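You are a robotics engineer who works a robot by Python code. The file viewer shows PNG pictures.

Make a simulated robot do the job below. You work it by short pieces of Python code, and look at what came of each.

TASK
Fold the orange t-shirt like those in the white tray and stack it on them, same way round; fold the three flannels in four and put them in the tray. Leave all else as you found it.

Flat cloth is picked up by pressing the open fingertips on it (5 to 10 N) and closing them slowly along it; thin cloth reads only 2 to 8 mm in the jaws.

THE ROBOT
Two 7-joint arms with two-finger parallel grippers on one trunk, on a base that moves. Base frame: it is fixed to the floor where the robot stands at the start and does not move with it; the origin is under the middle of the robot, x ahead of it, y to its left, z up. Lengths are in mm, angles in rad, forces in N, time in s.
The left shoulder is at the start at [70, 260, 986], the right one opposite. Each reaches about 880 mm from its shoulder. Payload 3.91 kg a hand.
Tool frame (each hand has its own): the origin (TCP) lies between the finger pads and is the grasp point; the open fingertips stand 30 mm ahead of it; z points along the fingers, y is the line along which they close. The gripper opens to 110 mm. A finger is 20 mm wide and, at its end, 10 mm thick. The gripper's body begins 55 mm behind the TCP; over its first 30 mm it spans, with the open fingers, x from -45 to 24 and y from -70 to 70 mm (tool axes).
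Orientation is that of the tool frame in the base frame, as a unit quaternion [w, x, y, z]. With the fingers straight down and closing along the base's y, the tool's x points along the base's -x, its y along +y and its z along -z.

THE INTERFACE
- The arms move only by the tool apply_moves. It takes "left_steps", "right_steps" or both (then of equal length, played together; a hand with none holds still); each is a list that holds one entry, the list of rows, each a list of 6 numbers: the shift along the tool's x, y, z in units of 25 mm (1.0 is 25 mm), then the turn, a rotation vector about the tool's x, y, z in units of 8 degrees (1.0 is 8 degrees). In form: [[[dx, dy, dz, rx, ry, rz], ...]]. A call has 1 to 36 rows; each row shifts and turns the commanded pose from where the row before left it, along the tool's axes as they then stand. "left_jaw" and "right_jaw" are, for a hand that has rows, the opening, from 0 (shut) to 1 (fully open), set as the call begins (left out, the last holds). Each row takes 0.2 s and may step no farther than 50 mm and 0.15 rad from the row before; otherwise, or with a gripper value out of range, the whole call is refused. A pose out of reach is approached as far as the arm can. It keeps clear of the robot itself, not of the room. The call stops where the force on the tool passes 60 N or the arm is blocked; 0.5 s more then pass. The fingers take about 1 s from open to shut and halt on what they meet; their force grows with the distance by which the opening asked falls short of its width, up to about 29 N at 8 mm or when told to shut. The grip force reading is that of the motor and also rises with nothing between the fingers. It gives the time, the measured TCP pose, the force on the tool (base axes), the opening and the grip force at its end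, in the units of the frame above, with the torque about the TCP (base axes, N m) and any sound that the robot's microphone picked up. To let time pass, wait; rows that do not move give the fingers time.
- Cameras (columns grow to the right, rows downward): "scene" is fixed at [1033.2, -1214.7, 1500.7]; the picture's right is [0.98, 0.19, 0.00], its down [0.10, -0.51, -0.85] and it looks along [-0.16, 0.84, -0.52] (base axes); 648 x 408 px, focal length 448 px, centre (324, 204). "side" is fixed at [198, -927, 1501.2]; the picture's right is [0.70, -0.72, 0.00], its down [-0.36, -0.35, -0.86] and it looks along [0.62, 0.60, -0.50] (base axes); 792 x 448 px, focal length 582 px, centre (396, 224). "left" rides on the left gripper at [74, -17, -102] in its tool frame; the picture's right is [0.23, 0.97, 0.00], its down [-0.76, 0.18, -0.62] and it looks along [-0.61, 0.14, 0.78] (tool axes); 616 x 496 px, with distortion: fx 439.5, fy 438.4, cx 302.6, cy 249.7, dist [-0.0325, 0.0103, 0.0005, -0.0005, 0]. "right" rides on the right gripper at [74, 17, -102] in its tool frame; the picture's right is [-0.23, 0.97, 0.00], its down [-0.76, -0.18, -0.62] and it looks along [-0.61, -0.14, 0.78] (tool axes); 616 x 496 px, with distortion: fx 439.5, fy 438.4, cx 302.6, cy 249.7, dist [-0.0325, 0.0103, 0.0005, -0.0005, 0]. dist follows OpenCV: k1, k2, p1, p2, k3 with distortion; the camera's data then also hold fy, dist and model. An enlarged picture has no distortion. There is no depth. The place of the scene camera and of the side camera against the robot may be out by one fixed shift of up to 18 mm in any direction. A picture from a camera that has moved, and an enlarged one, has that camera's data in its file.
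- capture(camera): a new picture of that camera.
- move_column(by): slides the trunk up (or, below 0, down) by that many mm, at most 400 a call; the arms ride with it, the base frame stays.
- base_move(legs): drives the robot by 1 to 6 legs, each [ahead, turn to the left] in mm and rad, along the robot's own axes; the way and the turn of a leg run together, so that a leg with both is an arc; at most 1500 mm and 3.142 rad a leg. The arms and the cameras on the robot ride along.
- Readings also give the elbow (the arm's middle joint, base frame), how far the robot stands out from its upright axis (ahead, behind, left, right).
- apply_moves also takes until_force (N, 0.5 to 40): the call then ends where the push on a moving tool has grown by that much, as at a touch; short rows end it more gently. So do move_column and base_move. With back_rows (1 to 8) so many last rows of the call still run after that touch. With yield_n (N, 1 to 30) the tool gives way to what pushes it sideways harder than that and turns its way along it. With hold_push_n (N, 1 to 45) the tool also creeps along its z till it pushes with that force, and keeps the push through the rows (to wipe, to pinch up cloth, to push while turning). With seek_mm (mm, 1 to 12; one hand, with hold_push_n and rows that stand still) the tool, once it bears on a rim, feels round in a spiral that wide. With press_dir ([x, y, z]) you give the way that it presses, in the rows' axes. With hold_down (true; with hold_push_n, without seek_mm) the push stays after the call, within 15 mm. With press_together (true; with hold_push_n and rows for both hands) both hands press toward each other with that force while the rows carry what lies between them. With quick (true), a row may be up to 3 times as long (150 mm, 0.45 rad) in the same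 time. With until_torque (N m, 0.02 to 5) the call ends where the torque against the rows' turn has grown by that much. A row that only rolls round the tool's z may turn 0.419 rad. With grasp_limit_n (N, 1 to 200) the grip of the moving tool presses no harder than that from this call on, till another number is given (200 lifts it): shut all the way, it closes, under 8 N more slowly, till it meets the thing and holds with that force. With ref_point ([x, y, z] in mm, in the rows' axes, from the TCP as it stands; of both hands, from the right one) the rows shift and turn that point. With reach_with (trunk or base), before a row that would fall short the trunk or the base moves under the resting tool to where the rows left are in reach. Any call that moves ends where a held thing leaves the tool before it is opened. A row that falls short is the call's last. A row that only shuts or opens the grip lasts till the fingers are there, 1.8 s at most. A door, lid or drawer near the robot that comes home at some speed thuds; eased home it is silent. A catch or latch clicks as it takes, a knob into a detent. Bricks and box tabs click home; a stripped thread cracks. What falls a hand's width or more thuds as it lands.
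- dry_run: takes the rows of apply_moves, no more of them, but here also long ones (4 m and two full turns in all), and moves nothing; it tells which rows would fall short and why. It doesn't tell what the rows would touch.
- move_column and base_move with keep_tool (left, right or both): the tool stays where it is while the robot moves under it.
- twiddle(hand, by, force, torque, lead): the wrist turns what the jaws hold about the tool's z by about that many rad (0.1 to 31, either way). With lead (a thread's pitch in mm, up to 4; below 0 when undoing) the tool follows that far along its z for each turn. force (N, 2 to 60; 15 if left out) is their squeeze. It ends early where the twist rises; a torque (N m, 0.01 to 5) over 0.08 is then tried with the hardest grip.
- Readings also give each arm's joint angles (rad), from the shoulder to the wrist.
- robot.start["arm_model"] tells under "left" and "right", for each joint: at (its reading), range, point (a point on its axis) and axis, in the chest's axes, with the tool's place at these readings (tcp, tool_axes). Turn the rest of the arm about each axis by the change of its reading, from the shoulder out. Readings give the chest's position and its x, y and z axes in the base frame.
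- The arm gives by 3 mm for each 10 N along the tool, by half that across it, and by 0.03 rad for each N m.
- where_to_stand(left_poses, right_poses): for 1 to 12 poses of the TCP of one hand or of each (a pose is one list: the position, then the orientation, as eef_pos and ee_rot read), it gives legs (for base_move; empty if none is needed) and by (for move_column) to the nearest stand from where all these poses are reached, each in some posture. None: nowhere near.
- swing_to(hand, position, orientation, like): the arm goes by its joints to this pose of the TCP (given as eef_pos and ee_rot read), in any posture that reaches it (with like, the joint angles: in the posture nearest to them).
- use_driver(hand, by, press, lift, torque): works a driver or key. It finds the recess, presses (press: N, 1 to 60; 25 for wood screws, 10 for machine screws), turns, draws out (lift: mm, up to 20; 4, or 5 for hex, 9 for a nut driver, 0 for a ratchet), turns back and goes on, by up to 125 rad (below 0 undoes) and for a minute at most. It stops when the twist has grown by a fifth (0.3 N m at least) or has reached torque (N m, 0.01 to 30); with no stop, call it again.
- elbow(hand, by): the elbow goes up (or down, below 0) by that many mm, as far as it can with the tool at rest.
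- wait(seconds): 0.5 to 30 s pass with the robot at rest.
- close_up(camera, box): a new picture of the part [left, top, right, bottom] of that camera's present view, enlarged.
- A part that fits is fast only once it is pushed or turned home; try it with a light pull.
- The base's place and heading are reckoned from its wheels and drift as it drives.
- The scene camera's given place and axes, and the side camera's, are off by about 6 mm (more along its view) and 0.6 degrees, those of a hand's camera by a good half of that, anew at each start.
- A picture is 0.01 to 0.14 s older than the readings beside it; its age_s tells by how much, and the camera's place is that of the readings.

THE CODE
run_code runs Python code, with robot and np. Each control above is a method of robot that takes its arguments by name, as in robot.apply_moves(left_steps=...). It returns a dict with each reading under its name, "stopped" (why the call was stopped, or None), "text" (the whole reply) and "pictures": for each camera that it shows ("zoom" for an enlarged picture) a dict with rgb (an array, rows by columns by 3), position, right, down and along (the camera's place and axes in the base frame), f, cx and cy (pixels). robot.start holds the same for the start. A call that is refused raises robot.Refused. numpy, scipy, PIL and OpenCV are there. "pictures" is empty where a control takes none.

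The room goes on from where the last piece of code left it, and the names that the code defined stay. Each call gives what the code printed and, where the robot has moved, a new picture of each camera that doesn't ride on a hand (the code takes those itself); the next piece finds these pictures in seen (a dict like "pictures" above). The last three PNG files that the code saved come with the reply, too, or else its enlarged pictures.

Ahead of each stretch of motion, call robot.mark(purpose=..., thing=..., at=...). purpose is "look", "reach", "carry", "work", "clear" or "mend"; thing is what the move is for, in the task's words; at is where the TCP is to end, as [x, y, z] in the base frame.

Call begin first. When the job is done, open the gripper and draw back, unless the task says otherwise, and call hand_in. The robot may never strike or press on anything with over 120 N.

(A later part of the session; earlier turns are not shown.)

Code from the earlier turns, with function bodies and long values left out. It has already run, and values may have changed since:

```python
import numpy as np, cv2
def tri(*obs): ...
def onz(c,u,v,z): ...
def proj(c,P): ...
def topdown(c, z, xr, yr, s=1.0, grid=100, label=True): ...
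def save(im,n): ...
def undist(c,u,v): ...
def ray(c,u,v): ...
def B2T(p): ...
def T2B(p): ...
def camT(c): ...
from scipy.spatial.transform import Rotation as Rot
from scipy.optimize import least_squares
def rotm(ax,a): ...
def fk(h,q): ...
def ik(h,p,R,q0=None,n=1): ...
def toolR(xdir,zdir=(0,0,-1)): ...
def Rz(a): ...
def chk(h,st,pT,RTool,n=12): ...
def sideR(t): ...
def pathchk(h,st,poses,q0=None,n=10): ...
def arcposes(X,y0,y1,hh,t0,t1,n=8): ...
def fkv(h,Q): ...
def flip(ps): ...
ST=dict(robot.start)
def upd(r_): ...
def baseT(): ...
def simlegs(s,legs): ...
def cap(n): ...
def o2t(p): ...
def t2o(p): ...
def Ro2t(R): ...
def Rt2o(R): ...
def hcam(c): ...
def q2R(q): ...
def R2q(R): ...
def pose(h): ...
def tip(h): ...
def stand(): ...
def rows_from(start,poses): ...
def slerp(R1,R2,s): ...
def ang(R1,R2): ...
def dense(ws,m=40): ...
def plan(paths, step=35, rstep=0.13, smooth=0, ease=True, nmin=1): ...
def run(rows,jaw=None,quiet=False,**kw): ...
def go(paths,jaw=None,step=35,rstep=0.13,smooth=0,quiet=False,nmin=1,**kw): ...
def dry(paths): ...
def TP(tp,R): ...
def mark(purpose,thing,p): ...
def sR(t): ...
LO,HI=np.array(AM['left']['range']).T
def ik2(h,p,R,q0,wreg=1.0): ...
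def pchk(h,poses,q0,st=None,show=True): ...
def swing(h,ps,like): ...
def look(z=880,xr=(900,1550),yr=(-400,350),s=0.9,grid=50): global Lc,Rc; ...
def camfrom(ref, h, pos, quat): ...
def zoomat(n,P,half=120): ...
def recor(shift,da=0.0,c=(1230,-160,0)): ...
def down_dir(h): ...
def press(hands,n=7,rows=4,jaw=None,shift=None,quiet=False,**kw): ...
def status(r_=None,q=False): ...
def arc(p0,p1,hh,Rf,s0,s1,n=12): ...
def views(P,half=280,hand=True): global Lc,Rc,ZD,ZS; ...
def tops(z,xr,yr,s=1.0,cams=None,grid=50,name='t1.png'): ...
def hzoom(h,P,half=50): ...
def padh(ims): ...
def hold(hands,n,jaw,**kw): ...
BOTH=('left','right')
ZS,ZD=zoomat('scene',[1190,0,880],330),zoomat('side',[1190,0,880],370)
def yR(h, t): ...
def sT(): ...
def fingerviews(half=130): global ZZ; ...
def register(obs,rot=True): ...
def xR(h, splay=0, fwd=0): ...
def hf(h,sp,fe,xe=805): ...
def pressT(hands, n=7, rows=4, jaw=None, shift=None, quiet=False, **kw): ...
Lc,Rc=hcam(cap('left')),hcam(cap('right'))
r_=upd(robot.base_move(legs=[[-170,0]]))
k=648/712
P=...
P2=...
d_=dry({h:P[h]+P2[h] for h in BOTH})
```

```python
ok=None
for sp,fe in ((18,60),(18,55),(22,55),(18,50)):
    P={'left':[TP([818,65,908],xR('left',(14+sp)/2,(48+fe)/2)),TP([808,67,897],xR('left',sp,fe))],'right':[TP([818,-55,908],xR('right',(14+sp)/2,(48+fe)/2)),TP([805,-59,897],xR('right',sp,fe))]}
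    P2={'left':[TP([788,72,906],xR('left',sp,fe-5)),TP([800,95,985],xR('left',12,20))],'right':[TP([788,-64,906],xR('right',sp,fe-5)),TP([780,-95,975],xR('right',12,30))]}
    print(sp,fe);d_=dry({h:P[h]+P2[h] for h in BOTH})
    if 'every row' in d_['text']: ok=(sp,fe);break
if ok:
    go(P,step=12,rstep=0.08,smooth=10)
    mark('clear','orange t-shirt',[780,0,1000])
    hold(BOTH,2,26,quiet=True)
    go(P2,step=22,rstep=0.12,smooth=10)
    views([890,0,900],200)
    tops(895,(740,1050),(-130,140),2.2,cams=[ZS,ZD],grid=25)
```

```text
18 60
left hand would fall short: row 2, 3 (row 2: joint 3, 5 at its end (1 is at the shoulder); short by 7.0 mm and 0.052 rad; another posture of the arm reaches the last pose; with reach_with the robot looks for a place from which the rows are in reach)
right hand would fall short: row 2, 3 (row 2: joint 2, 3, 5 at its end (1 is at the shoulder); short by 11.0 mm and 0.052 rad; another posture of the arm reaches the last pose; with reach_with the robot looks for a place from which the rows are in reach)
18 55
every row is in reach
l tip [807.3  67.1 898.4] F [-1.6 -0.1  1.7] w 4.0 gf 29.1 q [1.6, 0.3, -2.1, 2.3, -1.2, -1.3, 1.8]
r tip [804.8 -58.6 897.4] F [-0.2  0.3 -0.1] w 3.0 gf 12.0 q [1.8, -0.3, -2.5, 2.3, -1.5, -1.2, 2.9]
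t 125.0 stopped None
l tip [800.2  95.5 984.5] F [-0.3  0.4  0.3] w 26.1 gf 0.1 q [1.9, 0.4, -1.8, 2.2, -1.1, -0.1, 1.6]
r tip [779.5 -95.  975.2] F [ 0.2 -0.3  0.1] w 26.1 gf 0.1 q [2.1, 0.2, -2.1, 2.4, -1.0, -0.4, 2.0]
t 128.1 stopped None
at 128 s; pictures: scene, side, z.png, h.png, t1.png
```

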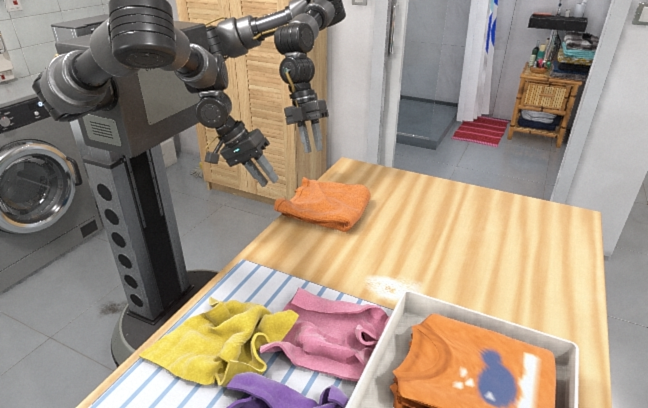

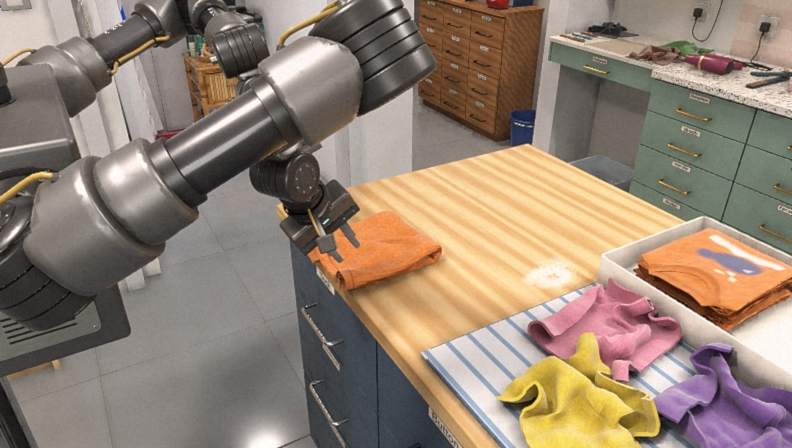

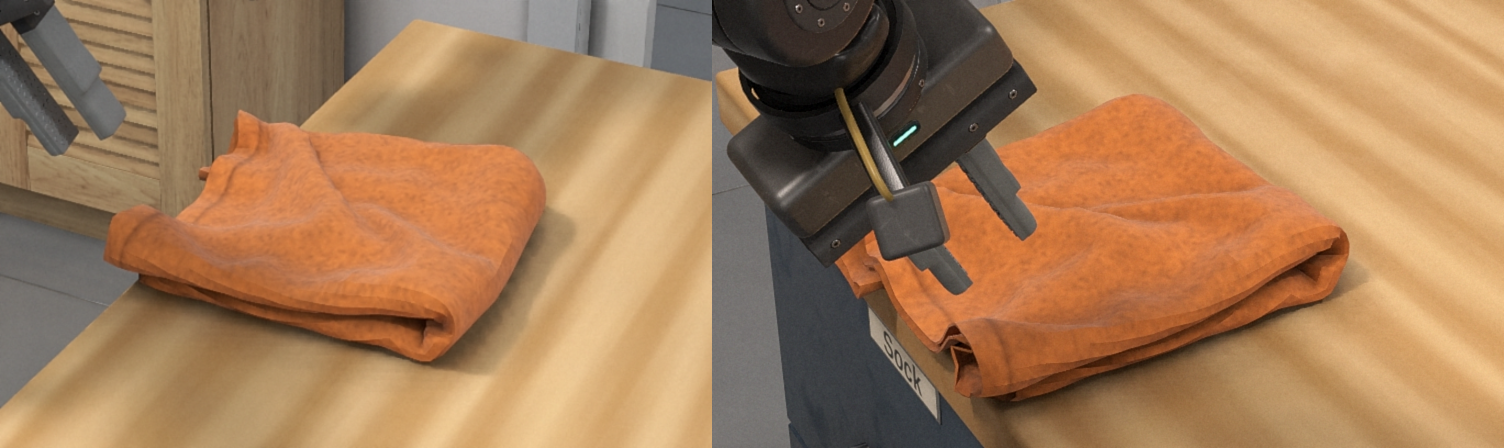

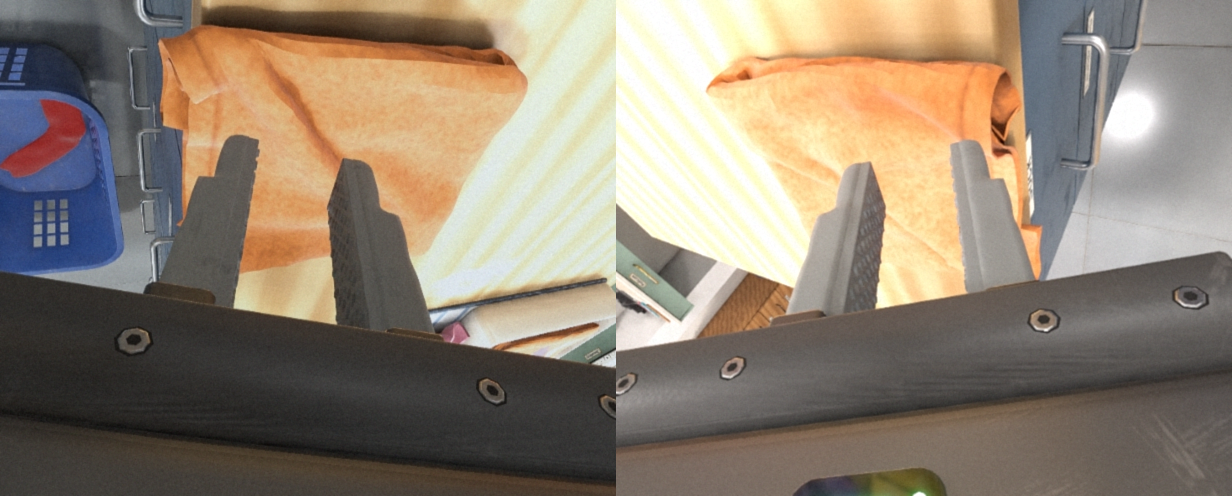

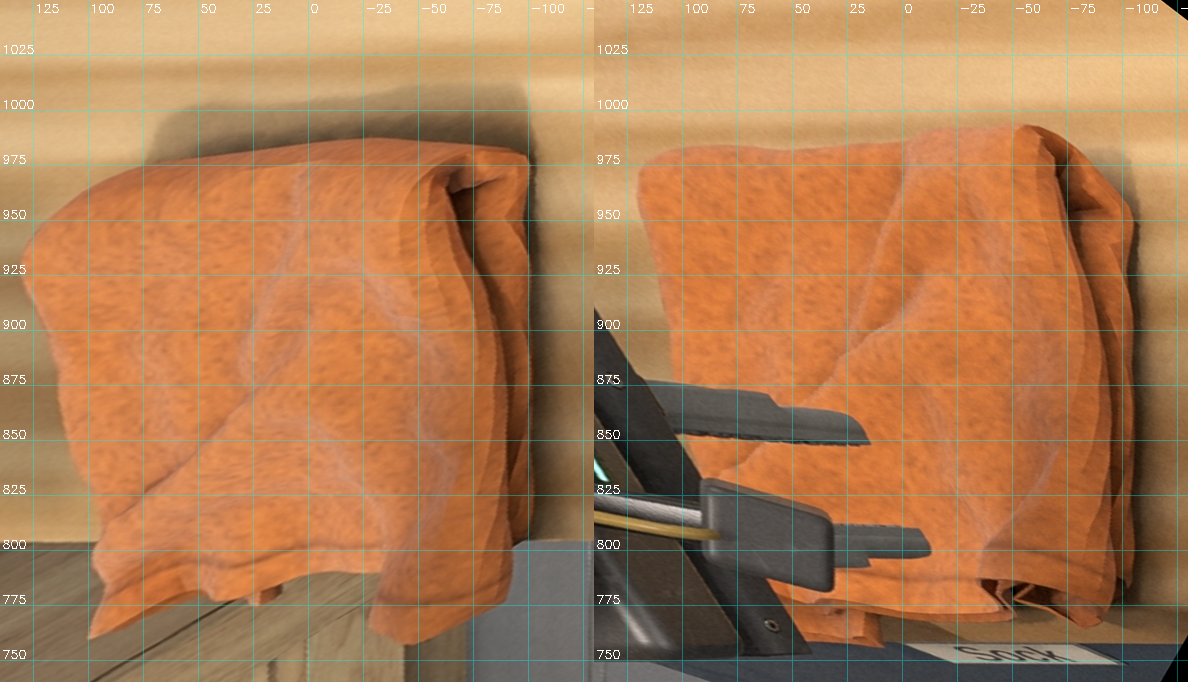

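```python
print('edge',[onz(Rc,*uv,875.5).round(1).tolist() for uv in [(402,10),(404,60)]],[onz(Lc,*uv,875.5).round(1).tolist() for uv in [(203,5),(200,22)]])
def gR(pitch,roll=0,yaw=0):  # fingers along +X pitched down; roll 0: camera on the right, 90: on top, 180: on the left
    R_=toolR((0,-1,0),(1,0,0))@Rz(-np.radians(roll))
    return Rz(np.radians(yaw))@rotm((0,1,0),np.radians(pitch))@R_
print(gR(0,90)[:,0].round(2),gR(30,0)[:,2].round(2))
def sols(h,ps,st=None,n=25):
    X,Y,hd,cz=stand() if st is None else st;Rb=Rz(np.radians(hd));rng=np.random.default_rng(2);out=[]
    for k in range(n):
        e,q=ik2(h,Rb.T@(ps[0]-[X,Y,cz]),Rb.T@ps[1],rng.uniform(LO,HI),0.1)
        if e<0.5 and not any(np.abs(q-o).max()<0.35 for o in out): out.append(q)
    for q in out: print(q.round(2),'margin',np.minimum(q-LO,HI-q).min().round(2),'elbow',(Rb@fk(h,q)[2][3]+[X,Y,cz]).round())
    return out
print('cam right');s1=sols('right',TP([784,5,905],gR(0,0)))
print('cam left');s2=sols('right',TP([784,5,905],gR(0,180)))
dry({'right':[TP([745,-40,930],gR(25,0)),TP([740,5,908],gR(0,0)),TP([784,5,908],gR(0,0))]})
```

```text
edge [[779.0, -105.3, 875.5], [779.3, -81.8, 875.5]] [[783.2, 103.3, 875.5], [782.2, 95.5, 875.5]]
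[ 0. -0.  1.] [ 0.87  0.   -0.5 ]
cam right
[-0.03 -0.18 -1.06  1.87  1.09 -0.11 -2.02] margin 0.22 elbow [ 377. -185.  826.]
cam left
[-0.03 -0.18 -1.06  1.87  1.09 -0.11  1.12] margin 0.22 elbow [ 377. -185.  826.]
right hand would fall short: row 1, 2, 3 (row 1: the arm can't take that pose from this posture; short by 48.0 mm and 0.332 rad; the last pose is in reach with the trunk moved by 50.0 mm; with reach_with the robot looks for a place from which the rows are in reach)
at 128 s; pictures: scene, side
```

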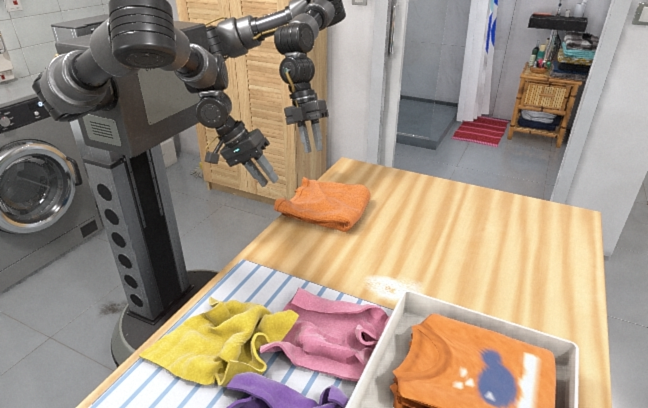

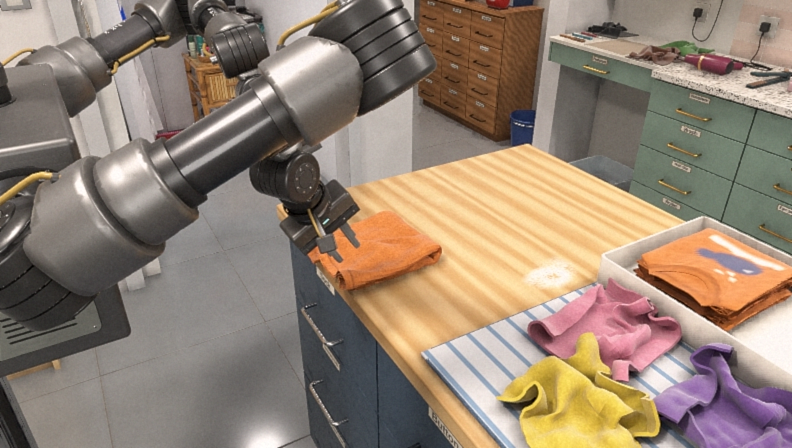

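```python
s=stand()
for dz in (100,180):
  st=(s[0],s[1],s[2],s[3]+dz)
  for yaw,pit in ((0,0),(20,0),(20,15),(0,15)):
    p0,R0_=pose('right');ws=dense([(p0+[0,0,dz],R0_),TP([745,-30,960],gR(pit+15,0,yaw)),TP([784,5,905],gR(pit,0,yaw))],6)
    o=pchk('right',ws,ST['right_joint angles'],st,show=False)
    print(dz,yaw,pit,'worst',round(max(a[0] for a in o),1),'end',round(o[-1][0],1),o[-1][1].round(2),o[-1][2].round())
print('cam right');s1=sols('right',TP([784,5,905],gR(0,0,20)),(s[0],s[1],s[2],s[3]+100))
```

```text
100 0 0 worst 113.6 end 26.9 [ 1.22 -0.22 -2.54  1.66 -0.01 -1.99  0.94] [ 707. -170. 1142.]
100 20 0 worst 59.3 end 10.0 [ 1.25 -0.19 -2.55  1.76 -0.68 -1.99  1.55] [ 715. -181. 1154.]
100 20 15 worst 45.7 end 0.0 [ 1.21 -0.03 -2.22  1.89 -1.04 -1.84  1.55] [ 721. -235. 1142.]
100 0 15 worst 80.0 end 80.0 [ 1.43 -0.38 -2.46  1.7  -1.45 -1.19  2.45] [ 708. -112. 1220.]
180 0 0 worst 97.9 end 0.6 [ 0.98 -0.26 -2.55  1.33 -0.29 -1.99  1.21] [ 658. -159. 1150.]
180 20 0 worst 37.5 end 5.3 [ 0.99 -0.24 -2.55  1.35 -1.15 -1.99  2.01] [ 662. -165. 1152.]
180 20 15 worst 22.4 end 0.1 [ 1.13 -0.21 -2.49  1.58 -1.12 -1.77  1.92] [ 693. -173. 1194.]
180 0 15 worst 62.4 end 0.0 [ 0.97 -0.11 -2.18  1.5  -0.7  -1.88  1.31] [ 672. -205. 1147.]
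cam right
[-0.11  0.05 -0.85  1.76  0.53 -0.04 -1.65] margin 0.45 elbow [ 355. -276.  914.]
[ 0.19  0.2  -1.35  1.71  1.02 -0.19 -1.44] margin 0.45 elbow [ 455. -324.  924.]
at 128 s; pictures: none, as the robot has not moved
```

```python
st1=(s[0],s[1],s[2],s[3]+100);st2=(462,0,15,s[3]+100)
def rel(ps,sa,sb):  # pose riding with the base from stand sa to sb
    M=Rz(np.radians(sb[2]-sa[2]));return (M@(ps[0]-[sa[0],sa[1],sa[3]])+[sb[0],sb[1],sb[3]],M@ps[1])
for r0,r1,q7 in ((0,-180,-1.44),(180,0,1.7),(180,360,1.7)):
    print('roll',r0,r1)
    q=np.array([0.1,0.15,-1.1,1.71,0.8,-0.1,q7])
    A_=[TP([700,-40,1010],gR(15,r0,10)),TP([784,5,905],gR(0,r0,10)),TP([800,5,960],gR(25,r0,10)),TP([860,5,1030],gR(50,r0,5)),TP([930,0,1080],gR(65,r0,0)),TP([940,-60,1120],gR(65,(r0+r1)/2,0)),TP([950,-120,1130],gR(60,r1,0))]
    o=pchk('right',dense(A_,4),q,st1,show=False)
    for i in range(0,len(o),4): print(round(o[i][0],1),o[i][1].round(2),o[i][2].round())
    B_=[rel(A_[-1],st1,st2),TP([1300,-350,1110],gR(40,r1,-10)),TP([1380,-409,1070],gR(35,r1,-10)),TP([1280,-409,960],gR(35,r1,-10))]
    o=pchk('right',dense(B_,4),o[-1][1],st2,show=False)
    for i in range(0,len(o),4): print(' ',round(o[i][0],1),o[i][1].round(2),o[i][2].round())
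```

```text
roll 0 -180
0.0 [-0.28 -0.13 -1.05  2.37  1.07 -0.45 -2.42] [ 284. -209.  932.]
0.0 [ 0.04  0.03 -1.16  1.65  1.02 -0.08 -1.6 ] [ 404. -263.  915.]
0.0 [ 0.03 -0.22 -0.93  2.01  1.15 -0.72 -2.27] [ 403. -172.  931.]
64.7 [ 0.39 -0.38 -0.7   1.84  1.45 -1.12 -2.55] [ 524. -117.  984.]
10.0 [ 0.85 -0.24 -0.52  1.54  0.   -1.99 -0.97] [ 664. -166. 1074.]
31.2 [ 0.86 -0.18 -0.4   1.64  0.   -1.99  0.47] [ 672. -192. 1073.]
25.5 [ 0.82 -0.09 -0.33  1.77  0.   -1.99  1.94] [ 670. -227. 1059.]
  25.5 [ 0.82 -0.09 -0.33  1.77  0.   -1.99  1.94] [ 871. -114. 1059.]
  0.0 [ 0.78  0.32  0.29  1.51 -0.03 -1.46  1.62] [ 891. -286. 1060.]
  0.0 [ 0.9   0.39  0.34  1.03 -0.08 -1.03  1.56] [ 915. -307. 1100.]
  0.0 [ 0.51  0.26  0.54  1.41 -0.18 -1.02  1.59] [ 820. -290.  992.]
roll 180 0
0.0 [-0.28 -0.13 -1.05  2.37  1.07 -0.45  0.73] [ 284. -209.  932.]
0.0 [ 0.04  0.03 -1.16  1.65  1.02 -0.08  1.54] [ 404. -263.  915.]
0.0 [ 0.03 -0.22 -0.93  2.01  1.15 -0.72  0.88] [ 403. -172.  930.]
64.7 [ 0.39 -0.38 -0.7   1.84  1.45 -1.12  0.59] [ 523. -117.  984.]
10.1 [ 0.85 -0.24 -0.52  1.54  0.   -1.99  2.17] [ 664. -166. 1073.]
48.1 [ 0.99 -0.05 -0.77  1.55  0.93 -1.99  2.98] [ 702. -231. 1104.]
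134.0 [ 0.78 -0.38 -0.03  1.71  1.45 -1.37  2.98] [ 641. -131. 1066.]
  134.0 [ 0.78 -0.38 -0.03  1.71  1.45 -1.37  2.98] [ 820.  -27. 1065.]
  0.0 [ 1.93 -0.05  2.15  1.47  0.58 -0.34  2.14] [ 947. -145. 1410.]
  0.0 [ 1.7   0.16  2.12  0.98  0.49 -0.29  2.34] [ 975. -222. 1325.]
  0.0 [ 1.55  0.02  2.13  1.39  0.41 -0.71  2.35] [ 970. -170. 1268.]
roll 180 360
0.0 [-0.28 -0.13 -1.05  2.37  1.07 -0.45  0.73] [ 284. -209.  932.]
0.0 [ 0.04  0.03 -1.16  1.65  1.02 -0.08  1.54] [ 404. -263.  915.]
0.0 [ 0.03 -0.22 -0.93  2.01  1.15 -0.72  0.88] [ 403. -172.  930.]
64.7 [ 0.39 -0.38 -0.7   1.84  1.45 -1.12  0.59] [ 523. -117.  984.]
10.1 [ 0.85 -0.24 -0.52  1.54  0.   -1.99  2.17] [ 664. -166. 1073.]
31.2 [ 0.86 -0.18 -0.4   1.64  0.   -1.99  0.47] [ 672. -192. 1073.]
25.5 [ 0.82 -0.09 -0.33  1.77  0.   -1.99 -1.2 ] [ 671. -227. 1059.]
  25.5 [ 0.82 -0.09 -0.33  1.77  0.   -1.99 -1.2 ] [ 871. -113. 1059.]
  0.0 [ 0.78  0.32  0.29  1.51 -0.03 -1.46 -1.52] [ 891. -286. 1060.]
  0.0 [ 0.9   0.39  0.34  1.03 -0.08 -1.03 -1.58] [ 915. -307. 1100.]
  0.0 [ 0.51  0.26  0.54  1.41 -0.18 -1.02 -1.56] [ 820. -290.  992.]
at 128 s; pictures: none, as the robot has not moved
```

```python
mark('reach','folded orange t-shirt',[755,0,906])
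r_=upd(robot.move_column(by=100));status(r_)
tgt=TP([720,-30,985],gR(10,0,10))
o=pchk('right',[tgt],[-0.2,-0.05,-1.05,2.2,1.0,-0.3,-2.1])
swing('right',tgt,o[0][1])
PR=[TP([735,-2,915],gR(2,0,10)),TP([765,4,906],gR(0,0,10))]
RLd=toolR((1,0,0))
PL=[TP([905,25,990],RLd),TP([928,7,925],RLd)]
dry({'right':PR+[TP([784,7,906],gR(0,0,10)),TP([784,7,880],gR(0,0,10))],'left':PL+[TP([928,7,885],RLd),TP([866,7,885],RLd)]})
views([830,0,900],220)
```

```text
l tip [ 800.9   95.3 1083. ] F [-0.9  0.7 -0.1] w 26.1 gf 0.1 q [1.9, 0.4, -1.8, 2.2, -1.1, -0.1, 1.6]
r tip [ 780.2  -95.5 1074.3] F [ 0.2 -0.   0.2] w 26.1 gf 0.0 q [2.1, 0.2, -2.1, 2.4, -1.0, -0.4, 2.0]
t 129.9 stopped None
right [691 -35 990] 0.0 [-0.19 -0.01 -1.09  2.21  1.04 -0.35 -2.15] elbow [ 320 -249  918]
Traceback (most recent call last):
  File "code63", line 6, in <module>
    swing('right',tgt,o[0][1])
    ~~~~~^^^^^^^^^^^^^^^^^^^^^
  File "code17", line 4, in swing
    r_=upd(robot.swing_to(hand=h,position=[float(x) for x in t2o(p)],orientation=R2q(Rt2o(R)),like=[float(x) for x in like]));status(r_);return r_
           ~~~~~~~~~~~~~~^^^^^^^^^^^^^^^^^^^^^^^^^^^^^^^^^^^^^^^^^^^^^^^^^^^^^^^^^^^^^^^^^^^^^^^^^^^^^^^^^^^^^^^^^^^^^^^^^^^
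Refused: it found no way there; nothing moved
at 130 s; pictures: scene, side
```

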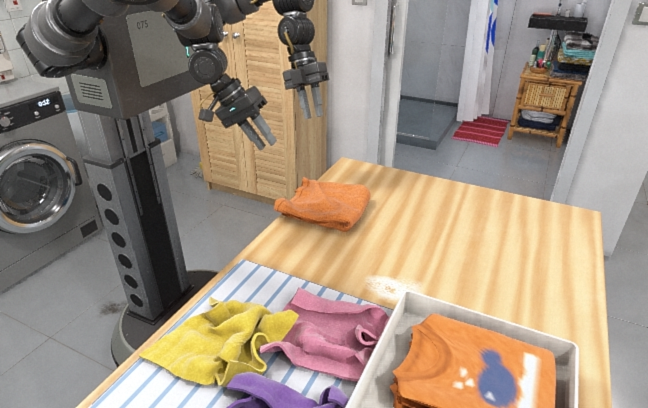

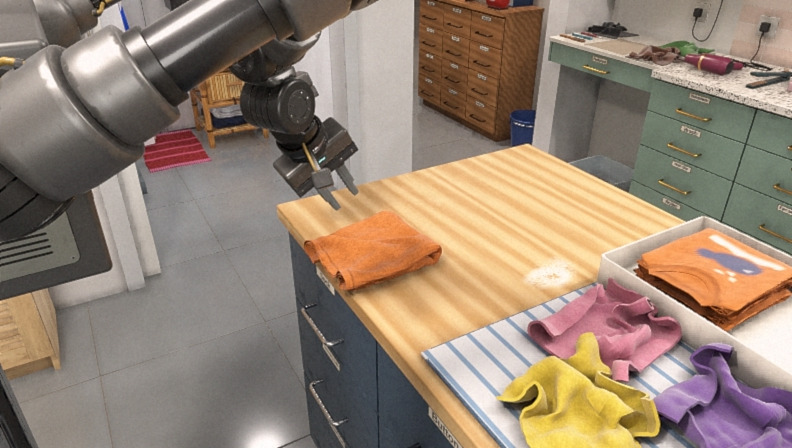

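```python
def swingdev(h,q1):
    q0=np.array(ST[h+'_joint angles']);X,Y,hd,cz=stand();Rb=Rz(np.radians(hd))
    P=np.array([Rb@fk(h,q0+(q1-q0)*u)[0]+[X,Y,cz] for u in np.linspace(0,1,21)]);a,b=P[0],P[-1]
    t=np.clip((P-a)@(b-a)/((b-a)@(b-a)),0,1);d=np.linalg.norm(P-(a+t[:,None]*(b-a)),axis=1)
    return int(d.max()),int(P[:,2].min()),P[10].round()
for tp in ([720,-30,985],[740,-120,1000],[760,-200,1020]):
  for roll in (0,180):
    tgt=TP(tp,gR(10,roll,10));o=pchk('right',[tgt],[-0.2,-0.05,-1.05,2.2,1.0,-0.3,-2.1 if roll==0 else 1.0],show=False)
    print(tp,roll,round(o[0][0],1),o[0][1].round(2),swingdev('right',o[0][1]))
G=[TP([735,-2,915],gR(2,0,10)),TP([784,7,906],gR(0,0,10)),TP([784,7,880],gR(0,0,10))]
print('direct');dry({'right':[TP([760,-60,980],gR(20,0,10))]+G})
print('via right');dry({'right':[TP([800,-200,1000],gR(10,0,0)),TP([750,-100,950],gR(0,0,5))]+G})
G2=[TP([745,-10,915],gR(2,0,25)),TP([784,12,906],gR(0,0,25)),TP([784,12,880],gR(0,0,25))]
print('yaw25');dry({'right':[TP([760,-60,980],gR(20,0,25))]+G2})
```

```text
[720, -30, 985] 0 0.0 [-0.19 -0.01 -1.09  2.21  1.04 -0.35 -2.15] (334, 990, array([ 520.,  172., 1180.]))
[720, -30, 985] 180 0.0 [-0.19 -0.01 -1.09  2.21  1.04 -0.35  0.99] (333, 990, array([ 520.,  172., 1180.]))
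[740, -120, 1000] 0 0.0 [-0.32  0.05 -0.7   2.39  0.65 -0.53 -2.03] (358, 1005, array([ 533.,  150., 1206.]))
[740, -120, 1000] 180 0.0 [-0.32  0.05 -0.7   2.38  0.65 -0.53  1.11] (358, 1005, array([ 533.,  150., 1206.]))
[760, -200, 1020] 0 0.0 [-0.3   0.23 -0.46  2.48  0.45 -0.69 -1.73] (313, 1025, array([ 580.,  122., 1208.]))
[760, -200, 1020] 180 0.0 [-0.32  0.19 -0.4   2.47  0.38 -0.7   1.42] (318, 1025, array([ 578.,  124., 1212.]))
direct
right hand would fall short: row 1, 2, 3, 4 (row 1: joint 2, 5 at its end (1 is at the shoulder); short by 62.0 mm and 0.367 rad; another posture of the arm reaches the last pose; with reach_with the robot looks for a place from which the rows are in reach)
via right
right hand would fall short: row 1, 2, 3, 4, 5 (row 1: joint 3, 4, 5, 7 at its end (1 is at the shoulder); short by 79.0 mm and 0.524 rad; another posture of the arm reaches the last pose; with reach_with the robot looks for a place from which the rows are in reach)
yaw25
right hand would fall short: row 1, 2, 3, 4 (row 1: joint 2, 3 at its end (1 is at the shoulder); short by 56.0 mm and 0.349 rad; another posture of the arm reaches the last pose; with reach_with the robot looks for a place from which the rows are in reach)
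at 130 s; pictures: scene, side
```

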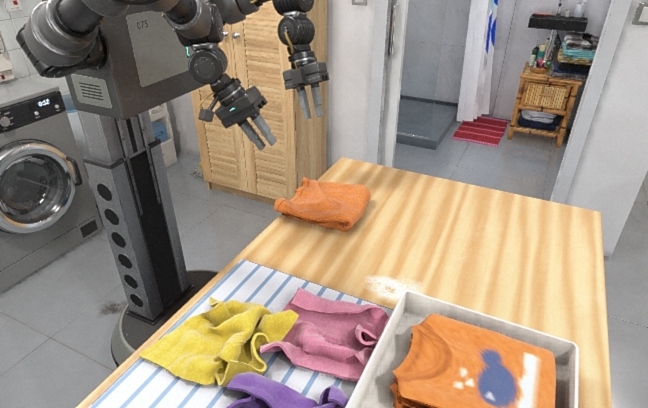

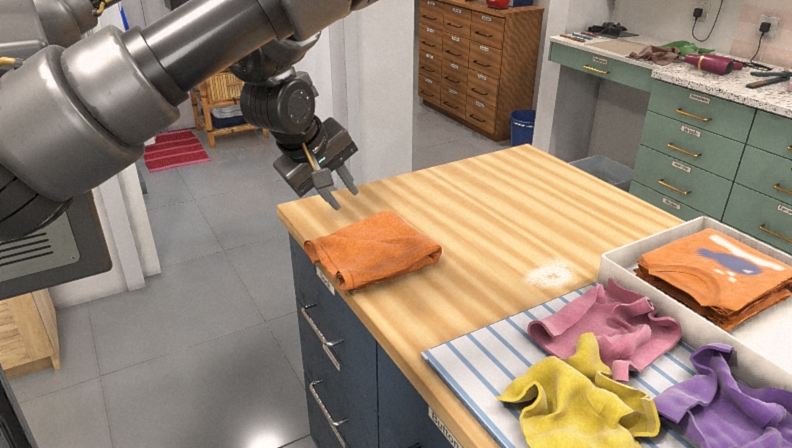

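```python
def swivel(h,ps,q0,z1,n=14,st=None):
    X,Y,hd,cz=stand() if st is None else st;Rb=Rz(np.radians(hd));p=Rb.T@(ps[0]-[X,Y,cz]);R_=Rb.T@ps[1]
    e,q=ik2(h,p,R_,q0);z0=fk(h,q)[2][3][2];print('start',round(e,1),q.round(2),round(z0+cz))
    for z in np.linspace(z0,z1-cz,n)[1:]:
        s_=q.copy()
        def f(q):
            a,b,pts=fk(h,q);return np.r_[a-p,200*Rot.from_matrix(b@R_.T).as_rotvec(),0.1*(pts[3][2]-z),0.2*(q-s_)]
        r2=least_squares(f,np.clip(q,LO+.03,HI-.03),bounds=(LO+.02,HI-.02));q=r2.x
        print(round(np.linalg.norm(r2.fun[:6]),1),q.round(2),(Rb@fk(h,q)[2][3]+[X,Y,cz]).round())
    return q
W=TP([820,-90,975],gR(34,0,23))
qq=swivel('right',W,ST['right_joint angles'],950,12)
dry({'right':[W]})
```

```text
start 0.0 [ 1.51  0.46 -2.12  2.25 -0.38 -1.3   0.71] 1253
0.0 [ 1.41  0.51 -2.01  2.25 -0.4  -1.3   0.6 ] [ 719. -432. 1225.]
0.0 [ 1.32  0.56 -1.88  2.25 -0.41 -1.3   0.49] [ 705. -446. 1198.]
0.0 [ 1.21  0.59 -1.76  2.25 -0.41 -1.3   0.38] [ 691. -456. 1170.]
0.0 [ 1.1   0.61 -1.63  2.25 -0.41 -1.31  0.27] [ 674. -463. 1143.]
0.0 [ 0.99  0.62 -1.5   2.25 -0.41 -1.31  0.15] [ 656. -467. 1115.]
0.0 [ 0.87  0.62 -1.36  2.25 -0.4  -1.31  0.02] [ 637. -467. 1088.]
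0.0 [ 0.76  0.6  -1.23  2.25 -0.38 -1.31 -0.11] [ 615. -464. 1060.]
0.0 [ 0.64  0.57 -1.09  2.25 -0.35 -1.31 -0.27] [ 592. -456. 1033.]
0.0 [ 0.52  0.52 -0.96  2.25 -0.31 -1.32 -0.44] [ 565. -442. 1005.]
0.0 [ 0.4   0.45 -0.83  2.25 -0.24 -1.32 -0.65] [ 536. -422.  978.]
0.0 [ 0.27  0.35 -0.7   2.25 -0.15 -1.32 -0.91] [ 501. -389.  950.]
every row is in reach
at 130 s; pictures: scene, side
```

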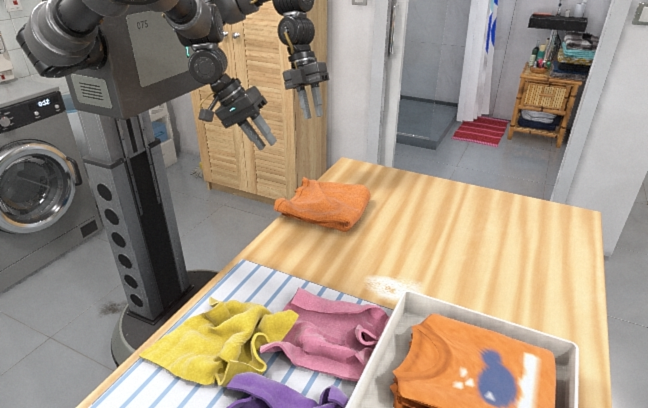

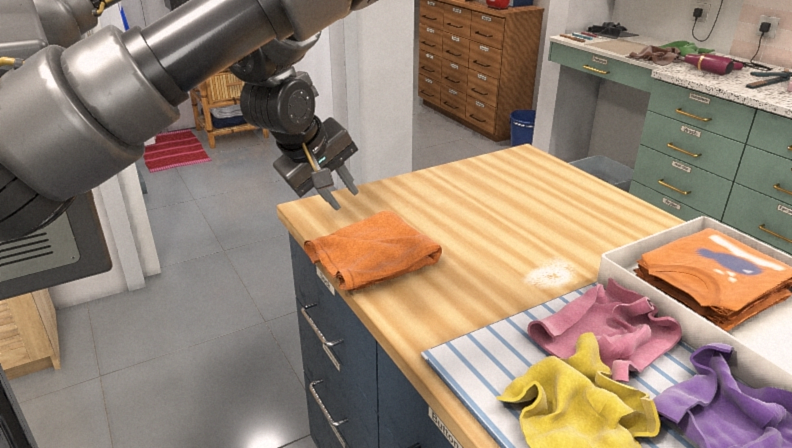

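```python
RLd=toolR((1,0,0))
P={'right':[W],'left':[TP([925,60,1010],Rz(0.5)@RLd)]}
d_=dry(P)
if 'every row' in d_['text']:
    go(P,jaw={'right':70,'left':110},step=35)
    r_=upd(robot.elbow(hand='right',by=float(955-ST['right_elbow'][2]-14)));status(r_);print(ST['right_elbow'])
    PR=[TP([755,-30,940],gR(14,0,15)),TP([745,0,909],gR(2,0,10)),TP([768,4,906],gR(0,0,10))]
    PL=[TP([927,35,985],Rz(0.25)@RLd),TP([928,10,955],RLd),TP([928,7,925],RLd)]
    dry({'right':PR+[TP([784,7,906],gR(0,0,10)),TP([784,7,880],gR(0,0,10))],'left':PL+[TP([928,7,885],RLd),TP([866,7,885],RLd)]})
```

```text
every row is in reach
l tip [ 924.3   59.5 1011.3] F [ 0.3  0.1 -0.4] w 109.9 gf 0.0 q [1.8, -0.1, -2.2, 1.1, -1.1, 0.5, 0.1]
r tip [819.2 -89.6 975.7] F [0.1 0.1 0. ] w 70.0 gf 0.1 q [1.6, 0.4, -2.3, 2.2, -0.3, -1.3, 0.8]
t 133.0 stopped None
l tip [ 924.7   59.5 1010.8] F [ 0.5  0.4 -0.4] w 109.9 gf 0.0 q [1.8, -0.1, -2.2, 1.1, -1.1, 0.5, 0.1]
r tip [819.6 -89.5 975.4] F [-0.  -0.2  0. ] w 70.0 gf 0.1 q [0.3, 0.4, -0.7, 2.2, -0.3, -1.3, -0.7]
t 135.6 stopped None
[423.0, -520.0, 944.0]
every row is in reach
at 136 s; pictures: scene, side
```

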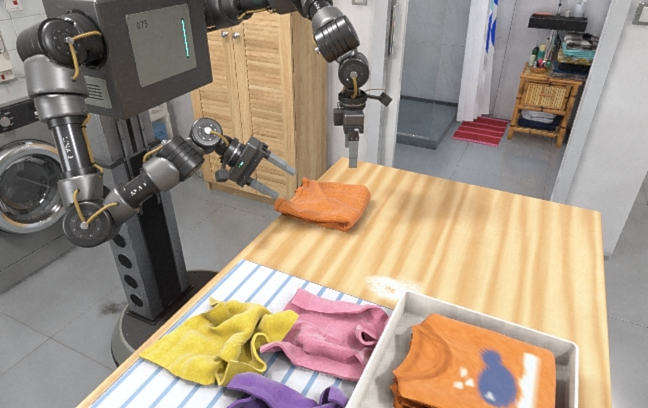

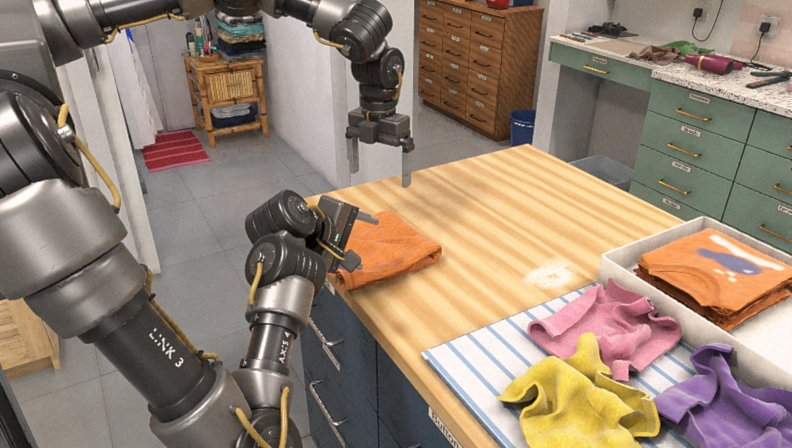

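```python
PR=[TP([755,-50,965],gR(20,0,17)),TP([742,-2,910],gR(2,0,10)),TP([765,4,904],gR(0,0,10))]
go({'right':PR,'left':PL},step=25,smooth=8)
views([830,0,900],170)
```

```text
l tip [928.1   6.9 925.5] F [0.2 0.5 0. ] w 109.9 gf 0.0 q [1.6, -0.2, -2.3, 0.8, -1.1, 0.5, -0.5]
r tip [764.8   3.5 904.3] F [-0.2 -0.1  0. ] w 70.0 gf 0.1 q [-0.2, -0.1, -0.8, 1.7, 0.6, 0.1, -1.8]
t 138.9 stopped None
at 139 s; pictures: scene, side, z.png, h.png
```

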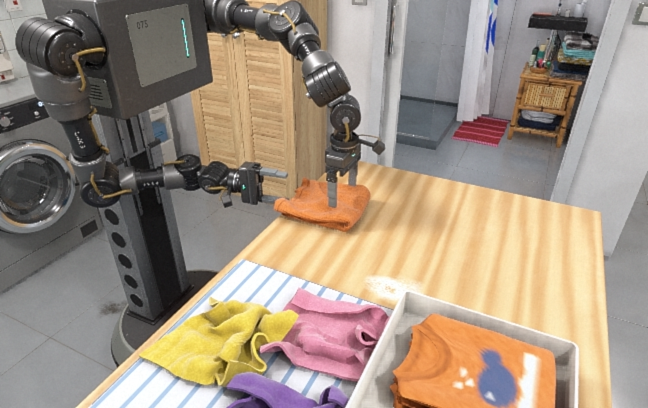

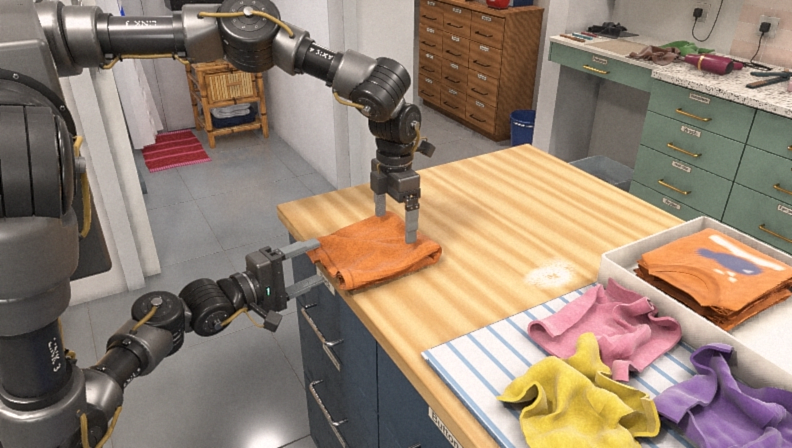

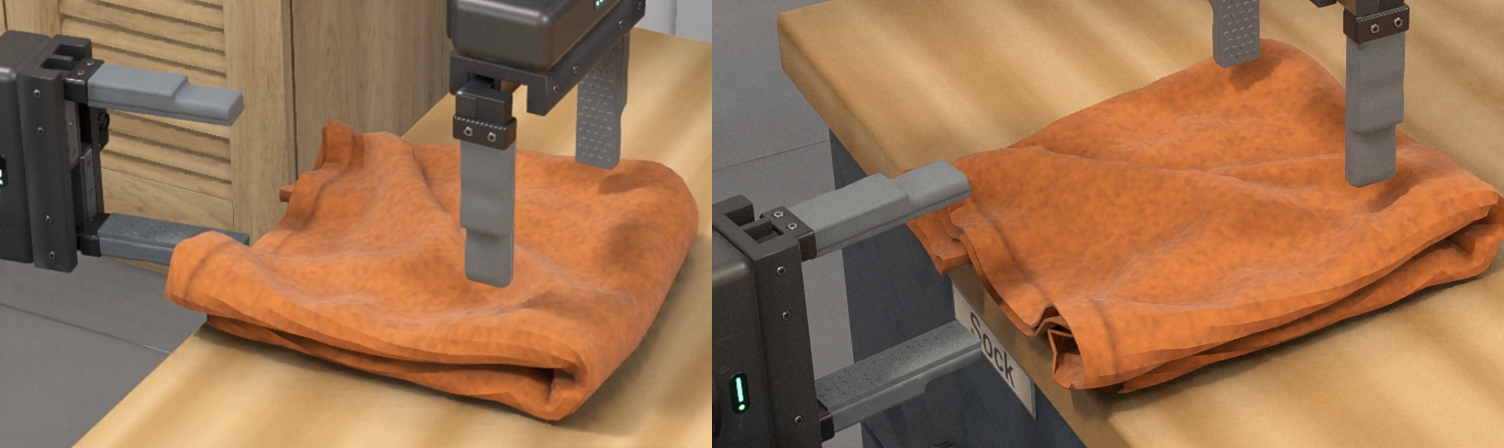

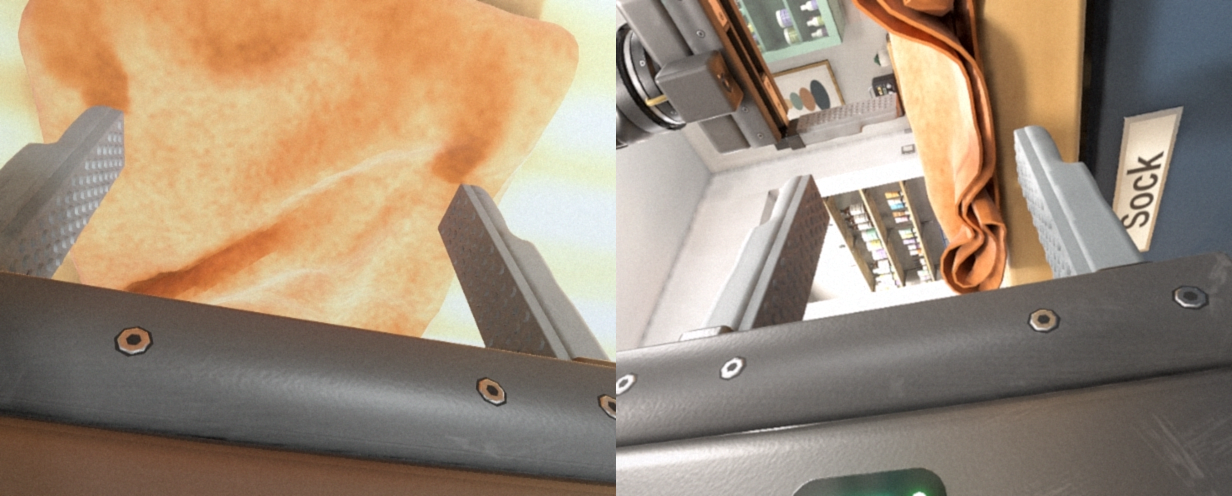

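```python
k=648/712
p,e=tri((ZS,236*k,104*k),(ZD,253,182));print('upper tip',p.round(1),e,'told',(tip('right')+[0,0,40]).round(1))
p,e=tri((ZS,489*k,279*k),(ZD,660,180));print('left R finger',p.round(1),e,'told',(tip('left')+[0,-60,0]).round(1))
print('edge scene',[onz(ZS,u*k,v*k,875.5).round(1).tolist() for u,v in [(200,333),(75,446),(420,130)]])
print('edge side',[onz(ZD,u,v,875.5).round(1).tolist() for u,v in [(66,12),(130,92),(420,440)]])
print('Rc',[onz(Rc,*uv,875.5).round(1).tolist() for uv in [(392,280),(372,10)]])
tops(900,(740,1020),(-130,140),2.2,cams=[Lc,ZS],grid=25)
```

```text
upper tip [765.6  -2.2 947.4] [3.7, 3.7] told [764.8   3.5 944.3]
left R finger [926.4 -57.9 925.9] [2.1, 2.1] told [928.1 -53.1 925.5]
edge scene [[791.1, -82.9, 875.5], [789.1, -184.1, 875.5], [793.3, 139.7, 875.5]]
edge side [[789.7, 298.5, 875.5], [787.7, 204.9, 875.5], [785.3, -109.7, 875.5]]
Rc [[813.5, 133.8, 875.5], [767.0, -45.7, 875.5]]
at 139 s; pictures: t1.png
```

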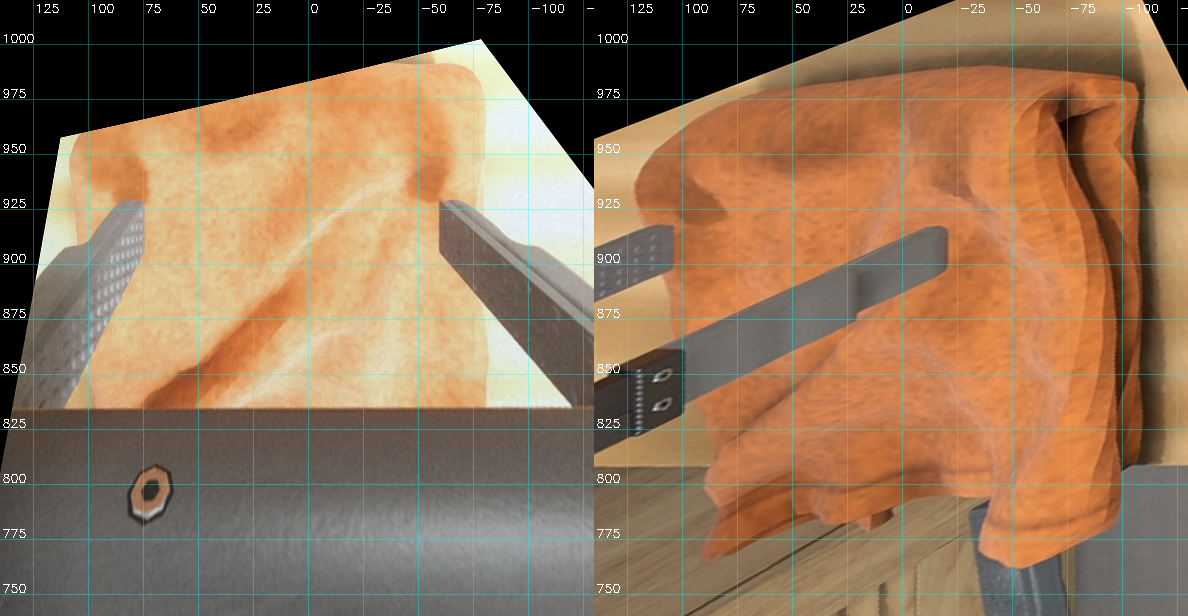

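```python
go({'right':[TP([782,12,904],gR(0,0,10))],'left':[TP([928,11,888],RLd)]},step=14,quiet=True)
mark('work','folded orange t-shirt',[866,11,912])
press(['left'],4,rows=5)
press(['left'],4,rows=7,shift={'left':[-62,0,0]})
views([810,0,890],170)
```

```text
l tip [927.8  10.8 886.2] F [0.8 0.2 2.7] w 109.9 gf 0.0 q [1.5, -0.3, -2.3, 0.7, -1.1, 0.5, -0.5]
r tip [782.1  11.8 904. ] F [-0.2 -0.1  0.1] w 70.0 gf 0.2 q [-0.2, -0.1, -0.8, 1.7, 0.6, 0.1, -1.8]
t 141.1 stopped None | left_mean force: [0.31, -0.28, 2.04] / right_mean force: [-0.15, -0.12, 0.02]
l tip [866.7  11.4 885. ] F [1.8 0.4 3.9] w 109.9 gf 0.1 q [1.6, -0.1, -2.1, 1.1, -1.1, 0.2, -0.3]
r tip [782.2  11.9 903.9] F [-0.2 -0.4 -0.2] w 70.0 gf 0.0 q [-0.2, -0.1, -0.8, 1.7, 0.6, 0.1, -1.8]
t 143.0 stopped None
at 143 s; pictures: scene, side, z.png, h.png
```

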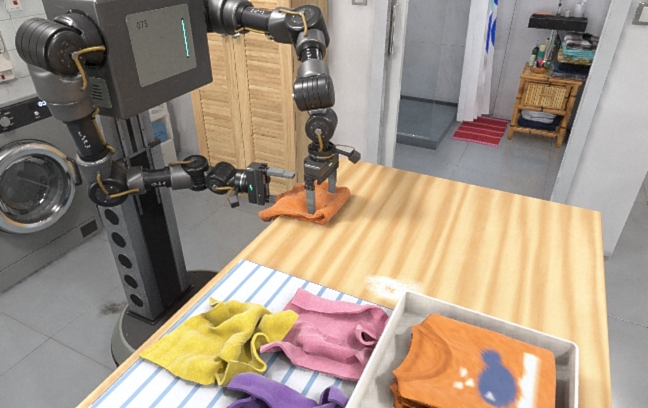

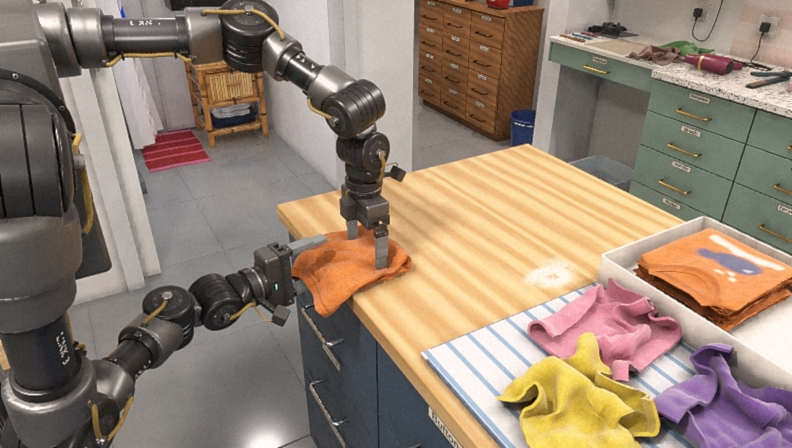

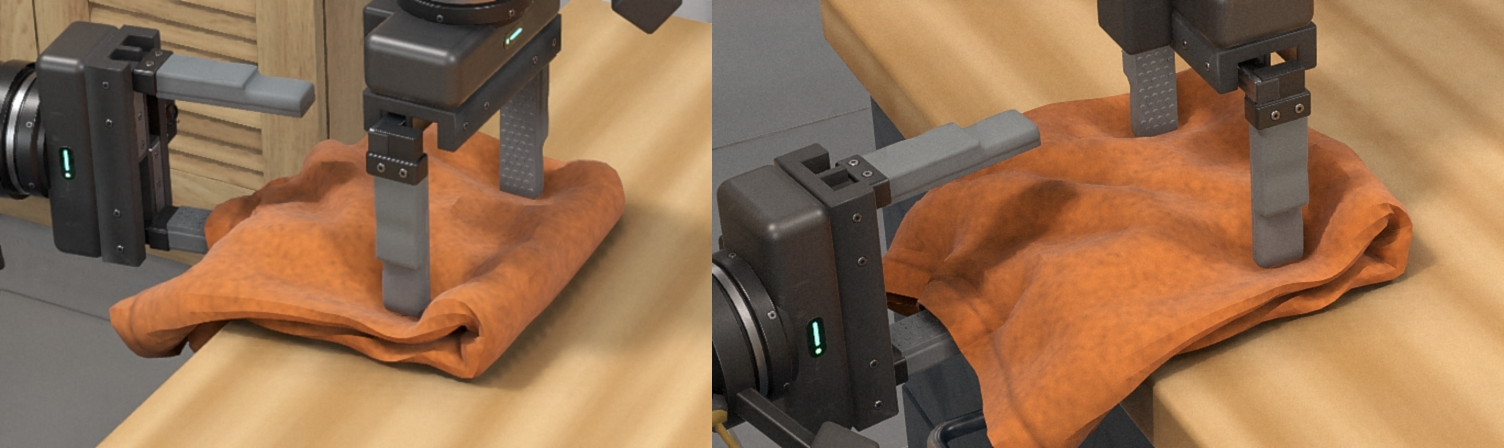

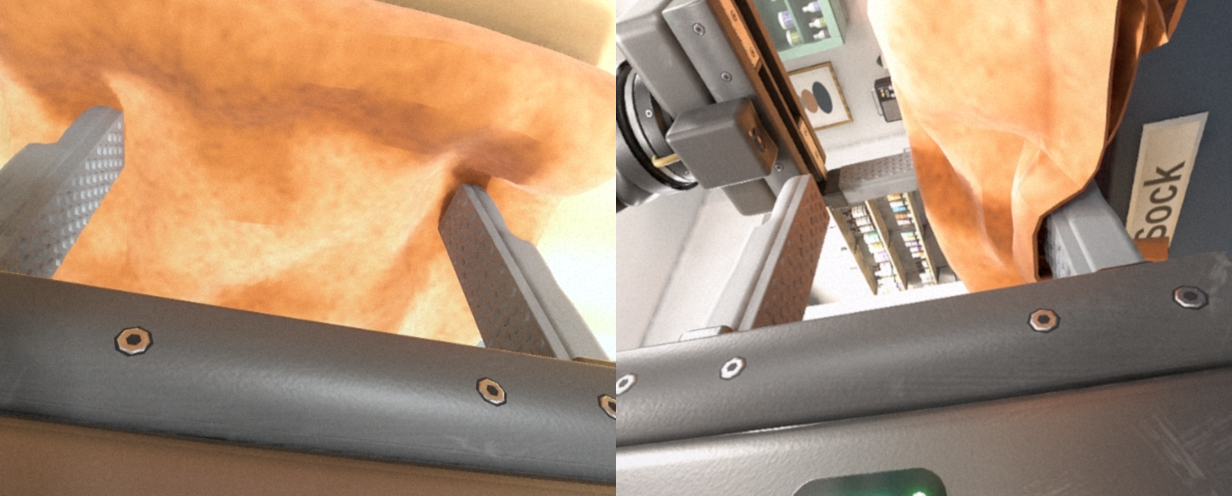

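```python
a_=robot.close_up(camera='right',box=[380,0,616,290])['pictures']['zoom']
b_=zoomat('side',[755,0,865],90);c_=zoomat('scene',[755,0,865],90)
save(padh([a_['rgb'],b_['rgb']]),'a.png');save(c_['rgb'],'b.png')
```

```text
at 144 s; pictures: a.png, b.png
```

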